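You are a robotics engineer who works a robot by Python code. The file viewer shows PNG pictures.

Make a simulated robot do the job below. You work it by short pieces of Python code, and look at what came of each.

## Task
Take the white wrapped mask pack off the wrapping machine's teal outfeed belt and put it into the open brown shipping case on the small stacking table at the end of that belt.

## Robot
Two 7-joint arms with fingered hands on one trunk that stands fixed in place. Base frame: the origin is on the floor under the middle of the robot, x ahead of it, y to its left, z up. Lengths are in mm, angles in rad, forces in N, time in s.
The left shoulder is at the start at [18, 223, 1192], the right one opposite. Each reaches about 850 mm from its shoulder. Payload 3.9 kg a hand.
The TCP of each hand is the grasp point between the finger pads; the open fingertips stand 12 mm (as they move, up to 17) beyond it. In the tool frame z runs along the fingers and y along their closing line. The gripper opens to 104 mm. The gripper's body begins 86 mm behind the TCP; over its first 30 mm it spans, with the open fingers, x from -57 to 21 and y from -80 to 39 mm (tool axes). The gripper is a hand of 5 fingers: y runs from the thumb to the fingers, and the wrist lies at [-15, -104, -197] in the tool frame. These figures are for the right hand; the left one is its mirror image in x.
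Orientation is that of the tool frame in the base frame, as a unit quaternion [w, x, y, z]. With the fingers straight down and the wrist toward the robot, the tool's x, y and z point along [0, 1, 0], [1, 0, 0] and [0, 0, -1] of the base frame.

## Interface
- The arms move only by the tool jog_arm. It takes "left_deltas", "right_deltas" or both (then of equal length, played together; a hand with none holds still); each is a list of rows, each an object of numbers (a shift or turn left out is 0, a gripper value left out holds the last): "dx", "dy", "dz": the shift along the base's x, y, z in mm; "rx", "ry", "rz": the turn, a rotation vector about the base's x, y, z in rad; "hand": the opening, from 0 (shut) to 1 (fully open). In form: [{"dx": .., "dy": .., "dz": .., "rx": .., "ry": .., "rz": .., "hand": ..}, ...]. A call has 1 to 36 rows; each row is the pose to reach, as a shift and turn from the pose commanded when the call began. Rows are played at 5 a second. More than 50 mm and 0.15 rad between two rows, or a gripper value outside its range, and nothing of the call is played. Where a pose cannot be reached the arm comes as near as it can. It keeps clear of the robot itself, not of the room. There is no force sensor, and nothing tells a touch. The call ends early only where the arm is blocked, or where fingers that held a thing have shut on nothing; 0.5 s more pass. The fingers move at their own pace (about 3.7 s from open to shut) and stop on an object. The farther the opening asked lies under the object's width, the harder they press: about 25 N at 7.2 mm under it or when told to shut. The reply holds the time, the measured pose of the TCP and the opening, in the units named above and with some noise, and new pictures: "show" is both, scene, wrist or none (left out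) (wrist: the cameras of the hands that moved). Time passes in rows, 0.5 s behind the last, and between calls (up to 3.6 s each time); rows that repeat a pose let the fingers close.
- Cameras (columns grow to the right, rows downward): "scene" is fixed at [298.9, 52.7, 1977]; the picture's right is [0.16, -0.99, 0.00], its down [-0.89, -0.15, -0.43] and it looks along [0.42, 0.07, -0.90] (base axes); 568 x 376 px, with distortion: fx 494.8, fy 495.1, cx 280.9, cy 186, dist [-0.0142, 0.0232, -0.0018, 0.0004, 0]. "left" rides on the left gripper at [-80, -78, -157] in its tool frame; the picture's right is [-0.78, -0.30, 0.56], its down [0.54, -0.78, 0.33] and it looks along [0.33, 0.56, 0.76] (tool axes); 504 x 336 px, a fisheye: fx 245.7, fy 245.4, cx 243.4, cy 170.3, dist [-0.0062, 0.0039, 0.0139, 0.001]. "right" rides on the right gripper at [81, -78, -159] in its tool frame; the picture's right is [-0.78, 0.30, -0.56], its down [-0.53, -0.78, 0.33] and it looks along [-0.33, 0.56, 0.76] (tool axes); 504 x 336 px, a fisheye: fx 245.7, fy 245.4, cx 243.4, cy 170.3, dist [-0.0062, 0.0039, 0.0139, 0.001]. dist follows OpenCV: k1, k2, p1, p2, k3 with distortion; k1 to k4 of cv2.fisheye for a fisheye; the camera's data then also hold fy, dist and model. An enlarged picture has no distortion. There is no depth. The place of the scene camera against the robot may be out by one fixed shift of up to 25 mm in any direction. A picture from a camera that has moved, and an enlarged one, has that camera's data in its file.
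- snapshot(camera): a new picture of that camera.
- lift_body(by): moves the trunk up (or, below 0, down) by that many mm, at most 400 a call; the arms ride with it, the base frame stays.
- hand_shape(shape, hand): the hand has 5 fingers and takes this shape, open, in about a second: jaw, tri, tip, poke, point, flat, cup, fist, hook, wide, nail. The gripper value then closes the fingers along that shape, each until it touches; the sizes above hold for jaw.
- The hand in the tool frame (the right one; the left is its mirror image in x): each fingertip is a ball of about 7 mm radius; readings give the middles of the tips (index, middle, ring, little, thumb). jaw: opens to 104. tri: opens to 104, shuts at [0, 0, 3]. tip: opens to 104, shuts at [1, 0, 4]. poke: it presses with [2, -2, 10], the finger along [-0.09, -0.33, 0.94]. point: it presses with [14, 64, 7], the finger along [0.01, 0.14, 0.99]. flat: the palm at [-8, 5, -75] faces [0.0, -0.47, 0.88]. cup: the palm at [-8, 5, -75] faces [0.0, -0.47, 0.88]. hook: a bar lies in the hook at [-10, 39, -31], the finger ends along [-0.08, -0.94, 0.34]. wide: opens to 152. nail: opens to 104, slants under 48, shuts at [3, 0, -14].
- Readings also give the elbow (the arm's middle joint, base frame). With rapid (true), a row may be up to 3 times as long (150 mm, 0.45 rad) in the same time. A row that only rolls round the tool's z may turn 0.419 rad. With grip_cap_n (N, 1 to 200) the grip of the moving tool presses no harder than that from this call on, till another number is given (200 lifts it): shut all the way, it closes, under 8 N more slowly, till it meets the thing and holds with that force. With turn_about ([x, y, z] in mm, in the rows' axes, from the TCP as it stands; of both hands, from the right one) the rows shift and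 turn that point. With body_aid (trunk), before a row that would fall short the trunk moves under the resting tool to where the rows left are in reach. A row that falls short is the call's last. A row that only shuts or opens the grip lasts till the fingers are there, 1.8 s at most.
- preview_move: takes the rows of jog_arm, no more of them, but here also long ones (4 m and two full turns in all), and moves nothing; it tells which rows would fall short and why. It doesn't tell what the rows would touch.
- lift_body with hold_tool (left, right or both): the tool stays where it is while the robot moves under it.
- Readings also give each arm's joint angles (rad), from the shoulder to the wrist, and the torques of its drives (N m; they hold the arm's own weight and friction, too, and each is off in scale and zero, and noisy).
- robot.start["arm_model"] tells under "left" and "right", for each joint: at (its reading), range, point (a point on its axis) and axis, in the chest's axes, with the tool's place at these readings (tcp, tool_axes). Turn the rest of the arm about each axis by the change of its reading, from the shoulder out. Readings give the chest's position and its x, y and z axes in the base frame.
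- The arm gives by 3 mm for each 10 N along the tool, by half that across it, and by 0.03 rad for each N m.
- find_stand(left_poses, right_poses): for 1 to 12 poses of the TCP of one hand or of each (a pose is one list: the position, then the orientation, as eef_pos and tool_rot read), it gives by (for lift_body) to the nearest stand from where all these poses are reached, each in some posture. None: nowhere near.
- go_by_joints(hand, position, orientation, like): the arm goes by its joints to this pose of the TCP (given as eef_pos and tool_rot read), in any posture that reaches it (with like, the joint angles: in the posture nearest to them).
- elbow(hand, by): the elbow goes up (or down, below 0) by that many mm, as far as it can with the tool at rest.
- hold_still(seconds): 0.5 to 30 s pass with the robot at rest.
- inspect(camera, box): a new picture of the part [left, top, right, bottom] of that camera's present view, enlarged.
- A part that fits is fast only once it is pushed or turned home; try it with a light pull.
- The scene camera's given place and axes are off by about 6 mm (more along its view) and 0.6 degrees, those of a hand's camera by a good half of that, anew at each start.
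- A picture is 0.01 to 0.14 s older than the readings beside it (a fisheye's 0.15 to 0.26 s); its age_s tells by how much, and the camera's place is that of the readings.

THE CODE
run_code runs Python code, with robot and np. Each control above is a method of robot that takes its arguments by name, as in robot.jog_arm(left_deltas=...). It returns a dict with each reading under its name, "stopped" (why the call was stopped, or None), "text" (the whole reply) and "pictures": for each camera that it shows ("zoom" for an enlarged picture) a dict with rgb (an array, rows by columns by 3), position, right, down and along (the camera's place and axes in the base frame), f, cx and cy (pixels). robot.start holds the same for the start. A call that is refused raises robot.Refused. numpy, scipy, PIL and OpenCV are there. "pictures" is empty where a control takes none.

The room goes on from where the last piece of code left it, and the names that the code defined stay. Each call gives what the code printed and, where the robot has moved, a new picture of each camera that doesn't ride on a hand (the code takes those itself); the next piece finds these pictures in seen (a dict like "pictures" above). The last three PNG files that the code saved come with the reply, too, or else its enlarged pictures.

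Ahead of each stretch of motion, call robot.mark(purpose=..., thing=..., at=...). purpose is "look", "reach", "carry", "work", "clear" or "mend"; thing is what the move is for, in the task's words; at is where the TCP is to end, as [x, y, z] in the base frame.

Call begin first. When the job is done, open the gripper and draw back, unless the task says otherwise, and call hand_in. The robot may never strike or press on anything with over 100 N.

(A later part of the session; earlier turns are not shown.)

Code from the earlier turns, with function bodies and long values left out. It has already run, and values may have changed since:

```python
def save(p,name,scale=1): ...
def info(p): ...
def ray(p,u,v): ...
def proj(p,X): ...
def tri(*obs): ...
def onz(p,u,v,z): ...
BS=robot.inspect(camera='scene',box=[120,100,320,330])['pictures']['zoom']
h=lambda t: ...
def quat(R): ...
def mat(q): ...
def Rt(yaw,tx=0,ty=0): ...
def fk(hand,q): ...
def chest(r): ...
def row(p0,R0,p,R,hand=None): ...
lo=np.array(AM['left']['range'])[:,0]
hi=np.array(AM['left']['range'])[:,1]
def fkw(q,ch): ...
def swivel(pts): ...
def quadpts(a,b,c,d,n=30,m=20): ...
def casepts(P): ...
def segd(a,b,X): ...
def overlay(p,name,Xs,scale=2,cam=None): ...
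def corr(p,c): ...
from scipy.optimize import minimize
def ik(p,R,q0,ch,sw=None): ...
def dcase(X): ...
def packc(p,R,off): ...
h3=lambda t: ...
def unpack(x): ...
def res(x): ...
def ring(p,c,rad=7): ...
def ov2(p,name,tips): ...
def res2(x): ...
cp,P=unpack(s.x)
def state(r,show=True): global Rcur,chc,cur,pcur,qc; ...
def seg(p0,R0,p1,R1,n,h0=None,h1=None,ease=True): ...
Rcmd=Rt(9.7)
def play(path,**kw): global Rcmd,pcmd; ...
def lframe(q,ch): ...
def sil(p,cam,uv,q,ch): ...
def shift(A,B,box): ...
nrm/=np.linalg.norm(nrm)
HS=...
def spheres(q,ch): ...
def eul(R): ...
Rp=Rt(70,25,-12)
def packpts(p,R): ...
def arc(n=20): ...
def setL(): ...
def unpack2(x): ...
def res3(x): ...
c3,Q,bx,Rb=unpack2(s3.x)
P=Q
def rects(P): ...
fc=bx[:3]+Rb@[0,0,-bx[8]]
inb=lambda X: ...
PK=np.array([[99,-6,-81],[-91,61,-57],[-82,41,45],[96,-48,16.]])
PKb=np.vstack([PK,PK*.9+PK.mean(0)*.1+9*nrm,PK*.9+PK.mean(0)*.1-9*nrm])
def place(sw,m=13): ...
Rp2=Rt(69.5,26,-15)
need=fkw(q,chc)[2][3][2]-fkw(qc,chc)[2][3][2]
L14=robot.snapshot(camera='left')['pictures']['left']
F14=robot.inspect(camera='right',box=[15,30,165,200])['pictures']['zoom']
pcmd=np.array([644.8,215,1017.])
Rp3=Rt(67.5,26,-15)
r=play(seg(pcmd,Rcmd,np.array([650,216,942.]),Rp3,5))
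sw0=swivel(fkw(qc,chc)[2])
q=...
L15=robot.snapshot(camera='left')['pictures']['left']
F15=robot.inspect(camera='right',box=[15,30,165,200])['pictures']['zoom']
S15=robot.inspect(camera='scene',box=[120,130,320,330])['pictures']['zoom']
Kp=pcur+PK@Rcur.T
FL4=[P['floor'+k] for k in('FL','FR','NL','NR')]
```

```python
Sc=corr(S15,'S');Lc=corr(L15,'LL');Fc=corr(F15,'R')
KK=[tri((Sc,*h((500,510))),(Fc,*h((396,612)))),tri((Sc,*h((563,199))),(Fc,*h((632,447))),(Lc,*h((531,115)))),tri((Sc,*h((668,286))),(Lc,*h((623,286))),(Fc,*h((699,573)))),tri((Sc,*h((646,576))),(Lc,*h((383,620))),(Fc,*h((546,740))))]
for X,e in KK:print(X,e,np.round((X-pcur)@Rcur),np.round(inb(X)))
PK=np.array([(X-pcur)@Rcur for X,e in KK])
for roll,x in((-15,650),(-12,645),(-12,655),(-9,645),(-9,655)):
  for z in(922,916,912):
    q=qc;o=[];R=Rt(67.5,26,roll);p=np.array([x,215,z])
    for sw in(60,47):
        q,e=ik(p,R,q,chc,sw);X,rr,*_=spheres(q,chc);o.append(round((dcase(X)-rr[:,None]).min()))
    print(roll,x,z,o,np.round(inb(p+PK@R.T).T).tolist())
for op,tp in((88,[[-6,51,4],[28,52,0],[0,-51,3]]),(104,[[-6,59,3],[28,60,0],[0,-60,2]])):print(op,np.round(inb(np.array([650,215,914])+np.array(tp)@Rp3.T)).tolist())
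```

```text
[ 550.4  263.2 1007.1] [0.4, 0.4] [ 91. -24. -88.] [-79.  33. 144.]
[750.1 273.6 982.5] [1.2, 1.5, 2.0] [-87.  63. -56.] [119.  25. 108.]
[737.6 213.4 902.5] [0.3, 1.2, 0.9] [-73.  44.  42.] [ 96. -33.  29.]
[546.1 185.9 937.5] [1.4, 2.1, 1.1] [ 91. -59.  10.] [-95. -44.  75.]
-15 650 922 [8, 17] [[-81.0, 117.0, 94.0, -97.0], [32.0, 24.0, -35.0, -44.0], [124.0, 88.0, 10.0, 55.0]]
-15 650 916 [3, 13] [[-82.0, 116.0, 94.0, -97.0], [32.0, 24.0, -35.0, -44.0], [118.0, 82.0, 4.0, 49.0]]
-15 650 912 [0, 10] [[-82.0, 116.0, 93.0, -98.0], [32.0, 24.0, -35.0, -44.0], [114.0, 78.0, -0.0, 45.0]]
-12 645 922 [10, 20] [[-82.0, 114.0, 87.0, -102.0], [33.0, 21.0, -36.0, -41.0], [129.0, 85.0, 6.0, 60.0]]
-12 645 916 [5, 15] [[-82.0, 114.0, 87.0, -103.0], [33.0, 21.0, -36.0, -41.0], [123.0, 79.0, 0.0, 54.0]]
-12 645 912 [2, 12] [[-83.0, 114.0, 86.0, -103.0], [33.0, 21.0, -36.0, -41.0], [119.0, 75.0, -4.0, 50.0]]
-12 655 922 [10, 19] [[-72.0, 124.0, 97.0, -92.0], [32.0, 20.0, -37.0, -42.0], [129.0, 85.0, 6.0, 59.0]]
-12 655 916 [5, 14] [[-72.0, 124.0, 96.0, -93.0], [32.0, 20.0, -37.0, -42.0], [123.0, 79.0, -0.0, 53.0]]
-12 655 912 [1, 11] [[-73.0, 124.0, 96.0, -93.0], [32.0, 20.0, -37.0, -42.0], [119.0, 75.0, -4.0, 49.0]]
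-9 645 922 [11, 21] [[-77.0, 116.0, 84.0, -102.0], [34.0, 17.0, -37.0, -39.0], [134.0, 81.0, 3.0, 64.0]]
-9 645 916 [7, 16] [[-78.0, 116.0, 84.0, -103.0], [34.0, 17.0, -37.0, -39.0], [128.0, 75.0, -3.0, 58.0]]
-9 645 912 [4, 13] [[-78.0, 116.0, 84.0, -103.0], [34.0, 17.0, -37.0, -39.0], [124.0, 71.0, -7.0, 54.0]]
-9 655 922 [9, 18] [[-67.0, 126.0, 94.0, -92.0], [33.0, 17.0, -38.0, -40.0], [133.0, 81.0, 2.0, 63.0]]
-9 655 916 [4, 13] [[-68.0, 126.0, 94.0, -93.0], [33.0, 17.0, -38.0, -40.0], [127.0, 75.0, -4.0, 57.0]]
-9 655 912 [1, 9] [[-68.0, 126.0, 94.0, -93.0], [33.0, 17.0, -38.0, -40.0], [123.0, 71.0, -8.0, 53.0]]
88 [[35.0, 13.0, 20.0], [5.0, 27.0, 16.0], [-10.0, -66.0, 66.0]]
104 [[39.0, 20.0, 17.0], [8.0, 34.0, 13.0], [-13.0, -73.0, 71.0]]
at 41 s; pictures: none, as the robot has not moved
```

```python
Rp4=Rt(67.5,26,-10)
r=play(seg(pcmd,Rcmd,np.array([645,218,921.]),Rp4,3))
if r['stopped'] is None:
    robot.mark(purpose='clear',thing='white wrapped mask pack',at=[645,218,921])
    r=play([(pcmd,Rcmd,0.72)])
L16=robot.snapshot(camera='left')['pictures']['left'];S16=robot.inspect(camera='scene',box=[120,130,320,330])['pictures']['zoom']
setL();tp=pcur+np.array(r['left_fingertips'])@Rcur.T;print(np.round(inb(tp)))
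for p_,n,c in((L16,'l16','LL'),(S16,'s16','S')):overlay(p_,n+'.png',[(tp,(255,0,0)),(FL4,(0,255,255))],cam=c)
```

```text
stopped None t 41.8 tcp [643.4 217.2 920.8] eul [ 67.4  26.1 -10. ] open 19.6
 q [ 1.538  0.326 -2.138  0.778  1.756 -1.016  1.747] sw 59 elbow [323.6, 311.2, 1255.5] clear 12 25 chest [-2.7200e+01  7.0000e-01  1.2775e+03] [-391.0, 0.0]
 tips [[-6.7, 24.4, 4.2], [11.5, 0.1, 3.4], [27.4, 0.8, 0.4], [43.1, 41.1, -11.9], [-3.4, -13.6, 0.0]] tq [20.27, 0.12, 2.24, -2.28, -0.34, 0.26, -0.1]
stopped None t 43.5 tcp [643.7 217.4 921. ] eul [67.5 26.1 -9.9] open 111.4
 q [ 1.538  0.326 -2.138  0.778  1.756 -1.016  1.749] sw 59 elbow [323.6, 311.2, 1255.5] clear 12 25 chest [-2.7100e+01  6.0000e-01  1.2775e+03] [-391.0, 0.0]
 tips [[-6.2, 61.6, 1.1], [10.5, 62.4, 2.1], [27.6, 62.9, -1.4], [42.6, 59.3, -21.3], [-1.3, -62.1, 0.4]] tq [19.92, -0.38, 2.39, -1.87, -0.36, 0.2, -0.06]
[[ 34.  25.  24.]
 [ 19.  32.  21.]
 [  4.  41.  22.]
 [ -9.  53.  40.]
 [-19. -71.  81.]]
at 43 s; pictures: scene, l16.png, s16.png
```

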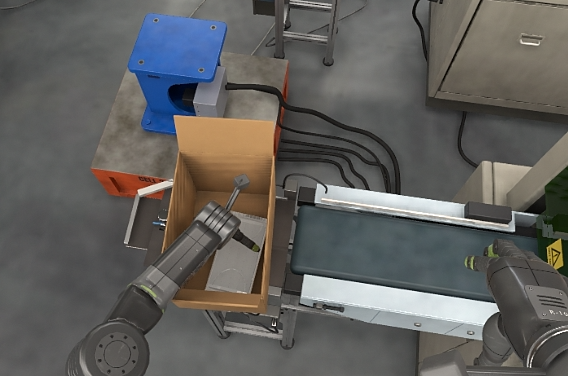

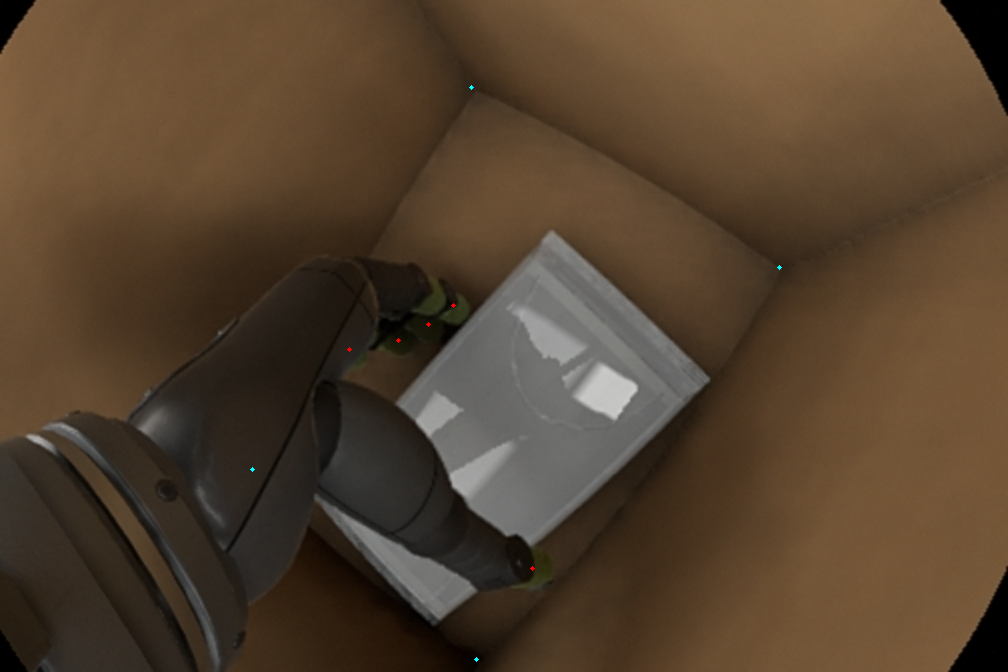

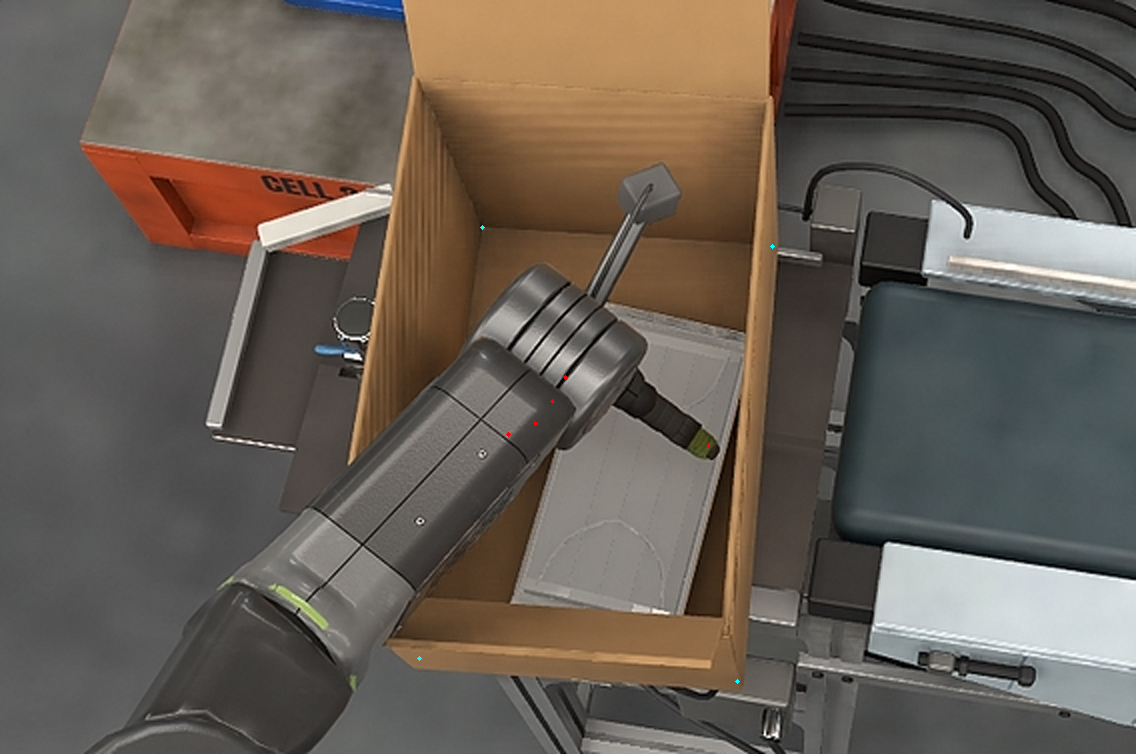

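```python
HS[:11]=[[-6,63,1,9],[28,63,-1,9],[45,60,-21,9],[-12,70,-30,10],[20,70,-30,10],[48,62,-40,10],[-5,40,-65,18],[40,40,-65,18],[0,-63,0,9],[0,-60,-30,13],[0,-50,-70,20]]
End=np.array([565,235,1275.]);c=[pcmd,pcmd+[-8,14,130],np.array([630,228,1200.]),End];n=14;path=[]
for i in range(1,n+1):
    t=i/n;T=.4*t+.6*(3*t*t-2*t**3)
    path.append(((1-T)**3*c[0]+3*T*(1-T)**2*c[1]+3*T*T*(1-T)*c[2]+T**3*c[3],Rcmd,None))
q=qc;cl=[]
for p,R,_ in path:
    q,e=ik(p,R,q,chc,min(105,60+.35*(p[2]-921)));X,rr,*_=spheres(q,chc);cl.append(round((dcase(X)-rr[:,None]).min()))
t=robot.preview_move(left_deltas=[row(pcmd,Rcmd,*w) for w in path])['text'];print(cl,t.split('\n')[0])
if min(cl)>=12 and t.startswith('every'):
    robot.mark(purpose='clear',thing='open brown shipping case',at=End.tolist())
    r=play(path)
    L17=robot.inspect(camera='left',box=[200,110,420,336])['pictures']['zoom'];S17=robot.inspect(camera='scene',box=[120,100,320,330])['pictures']['zoom']
    save(L17,'l17.png',2);save(S17,'s17.png',2)
    print('case shift px',shift(BS,S17,(355,20,390,100)),shift(BS,S17,(320,300,375,355)))
```

```text
[17, 18, 15, 13, 12, 10, 28, 48, 72, 97, 118, 135, 136, 137] every row is in reach
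at 43 s; pictures: scene
```

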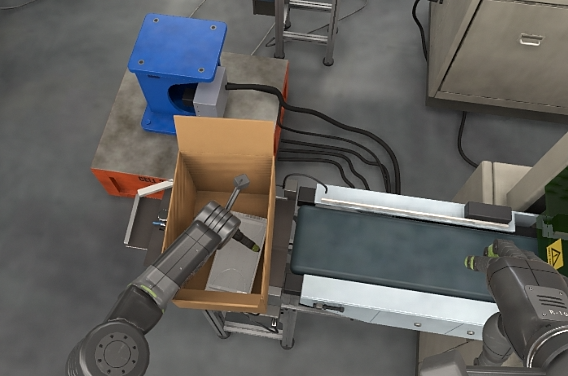

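```python
End=np.array([565,225,1275.]);c=[pcmd,pcmd+[-8,0,130],np.array([630,214,1200.]),End];path=[]
for i in range(1,n+1):
    t=i/n;T=.4*t+.6*(3*t*t-2*t**3)
    path.append(((1-T)**3*c[0]+3*T*(1-T)**2*c[1]+3*T*T*(1-T)*c[2]+T**3*c[3],Rcmd,None))
q=qc;cl=[]
for p,R,_ in path:
    q,e=ik(p,R,q,chc,min(105,60+.35*(p[2]-921)));X,rr,*_=spheres(q,chc);cl.append(round((dcase(X)-rr[:,None]).min()))
t=robot.preview_move(left_deltas=[row(pcmd,Rcmd,*w) for w in path])['text'];print(cl,t.split('\n')[0])
if min(cl)>=12 and t.startswith('every'):
    robot.mark(purpose='clear',thing='open brown shipping case',at=End.tolist())
    r=play(path)
    L17=robot.inspect(camera='left',box=[200,110,420,336])['pictures']['zoom'];S17=robot.inspect(camera='scene',box=[120,100,320,330])['pictures']['zoom']
    save(L17,'l17.png',2);save(S17,'s17.png',2)
    print('case shift px',shift(BS,S17,(355,20,390,100)),shift(BS,S17,(320,322,375,355)))
```

```text
[17, 18, 18, 18, 18, 21, 38, 57, 79, 102, 122, 134, 135, 136] every row is in reach
stopped None t 46.7 tcp [ 562.8  226.6 1275.3] eul [ 67.6  26.  -10.3] open 111.3
 q [ 2.213  0.539 -2.019  1.173  1.883 -1.59   1.799] sw 69 elbow [248.4, 376.9, 1443.8] clear 137 2 chest [-2.7300e+01 -9.0000e-01  1.2776e+03] [-391.0, 0.0]
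 tips [[-6.2, 61.6, 1.1], [10.5, 62.4, 2.1], [27.6, 62.9, -1.4], [43.0, 59.4, -20.9], [-1.3, -62.1, 0.4]] tq [15.68, -2.93, 4.56, -2.54, -0.41, 0.13, -0.16]
case shift px (0, 0, 1.0) (0, 0, 0.98)
at 47 s; pictures: scene, l17.png, s17.png
```

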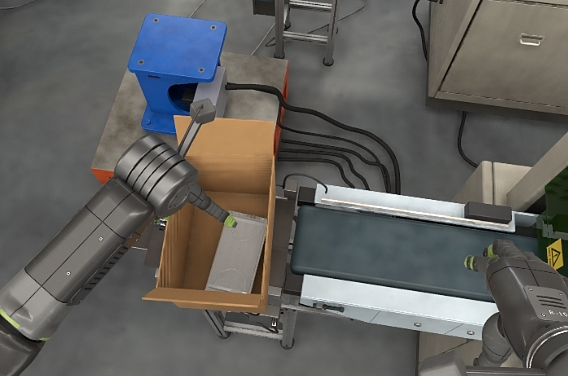

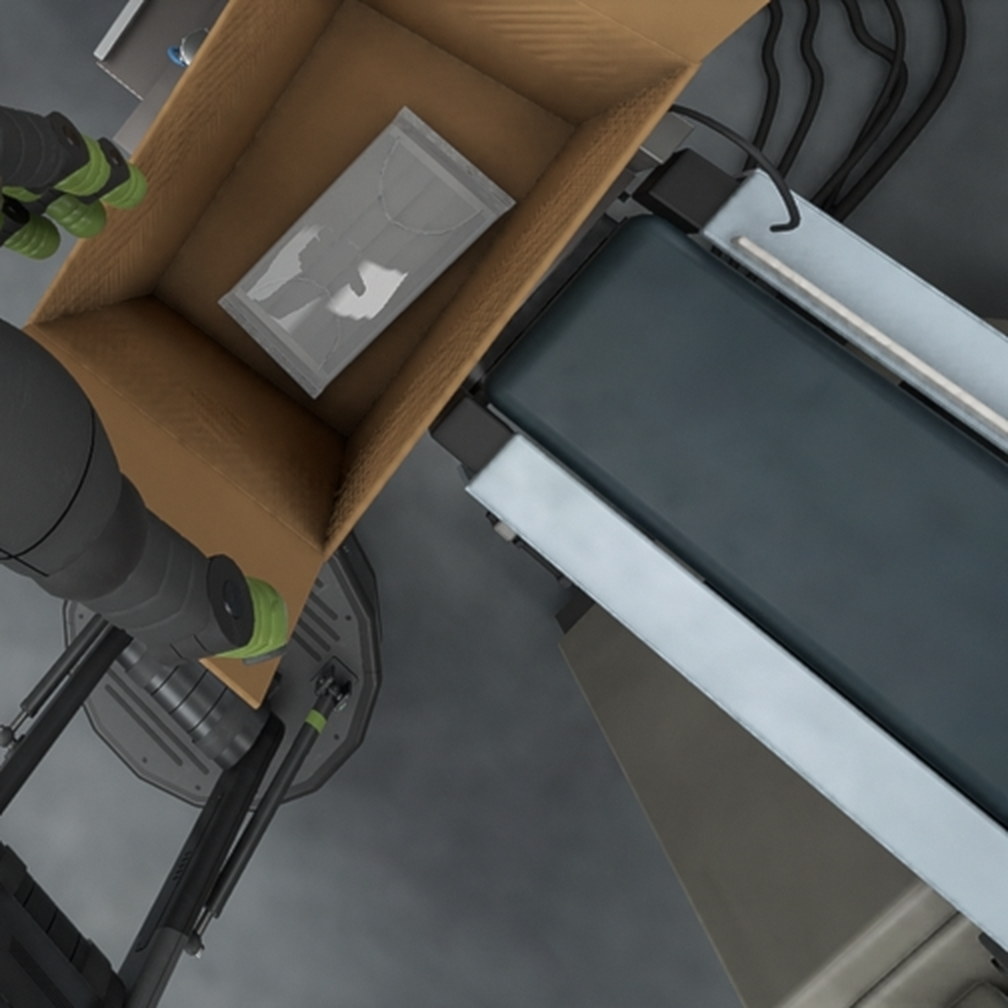

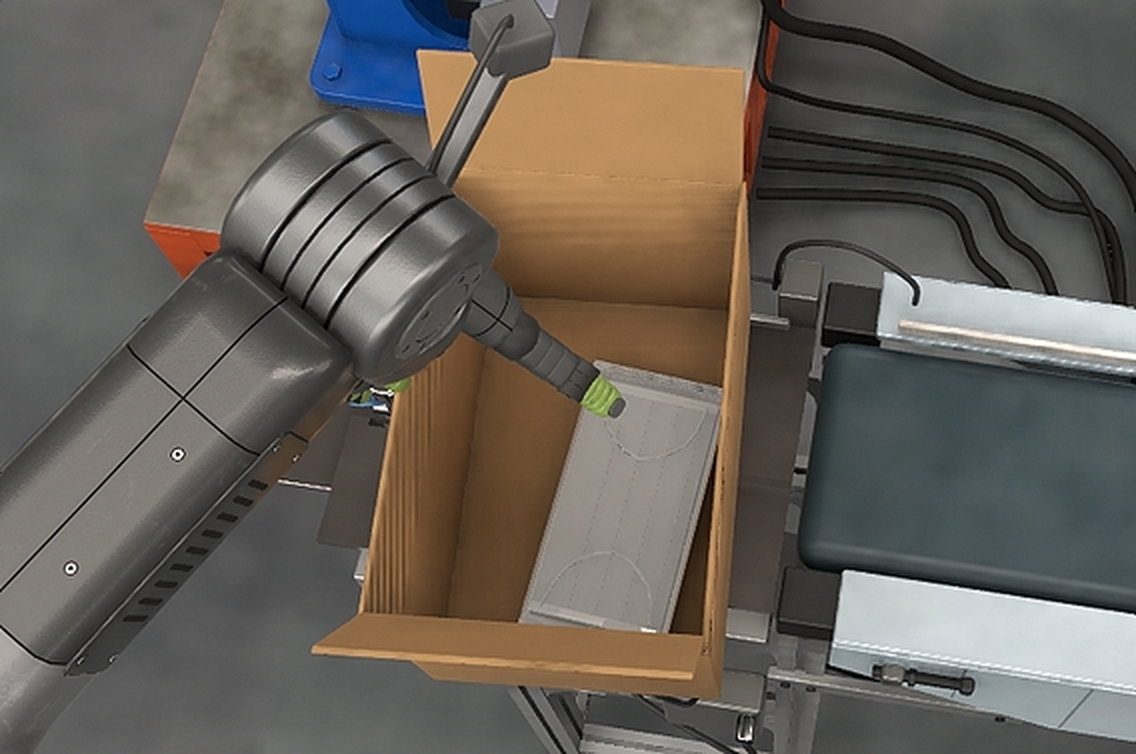

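Request:
hand_in()

```text
Handed in.
```

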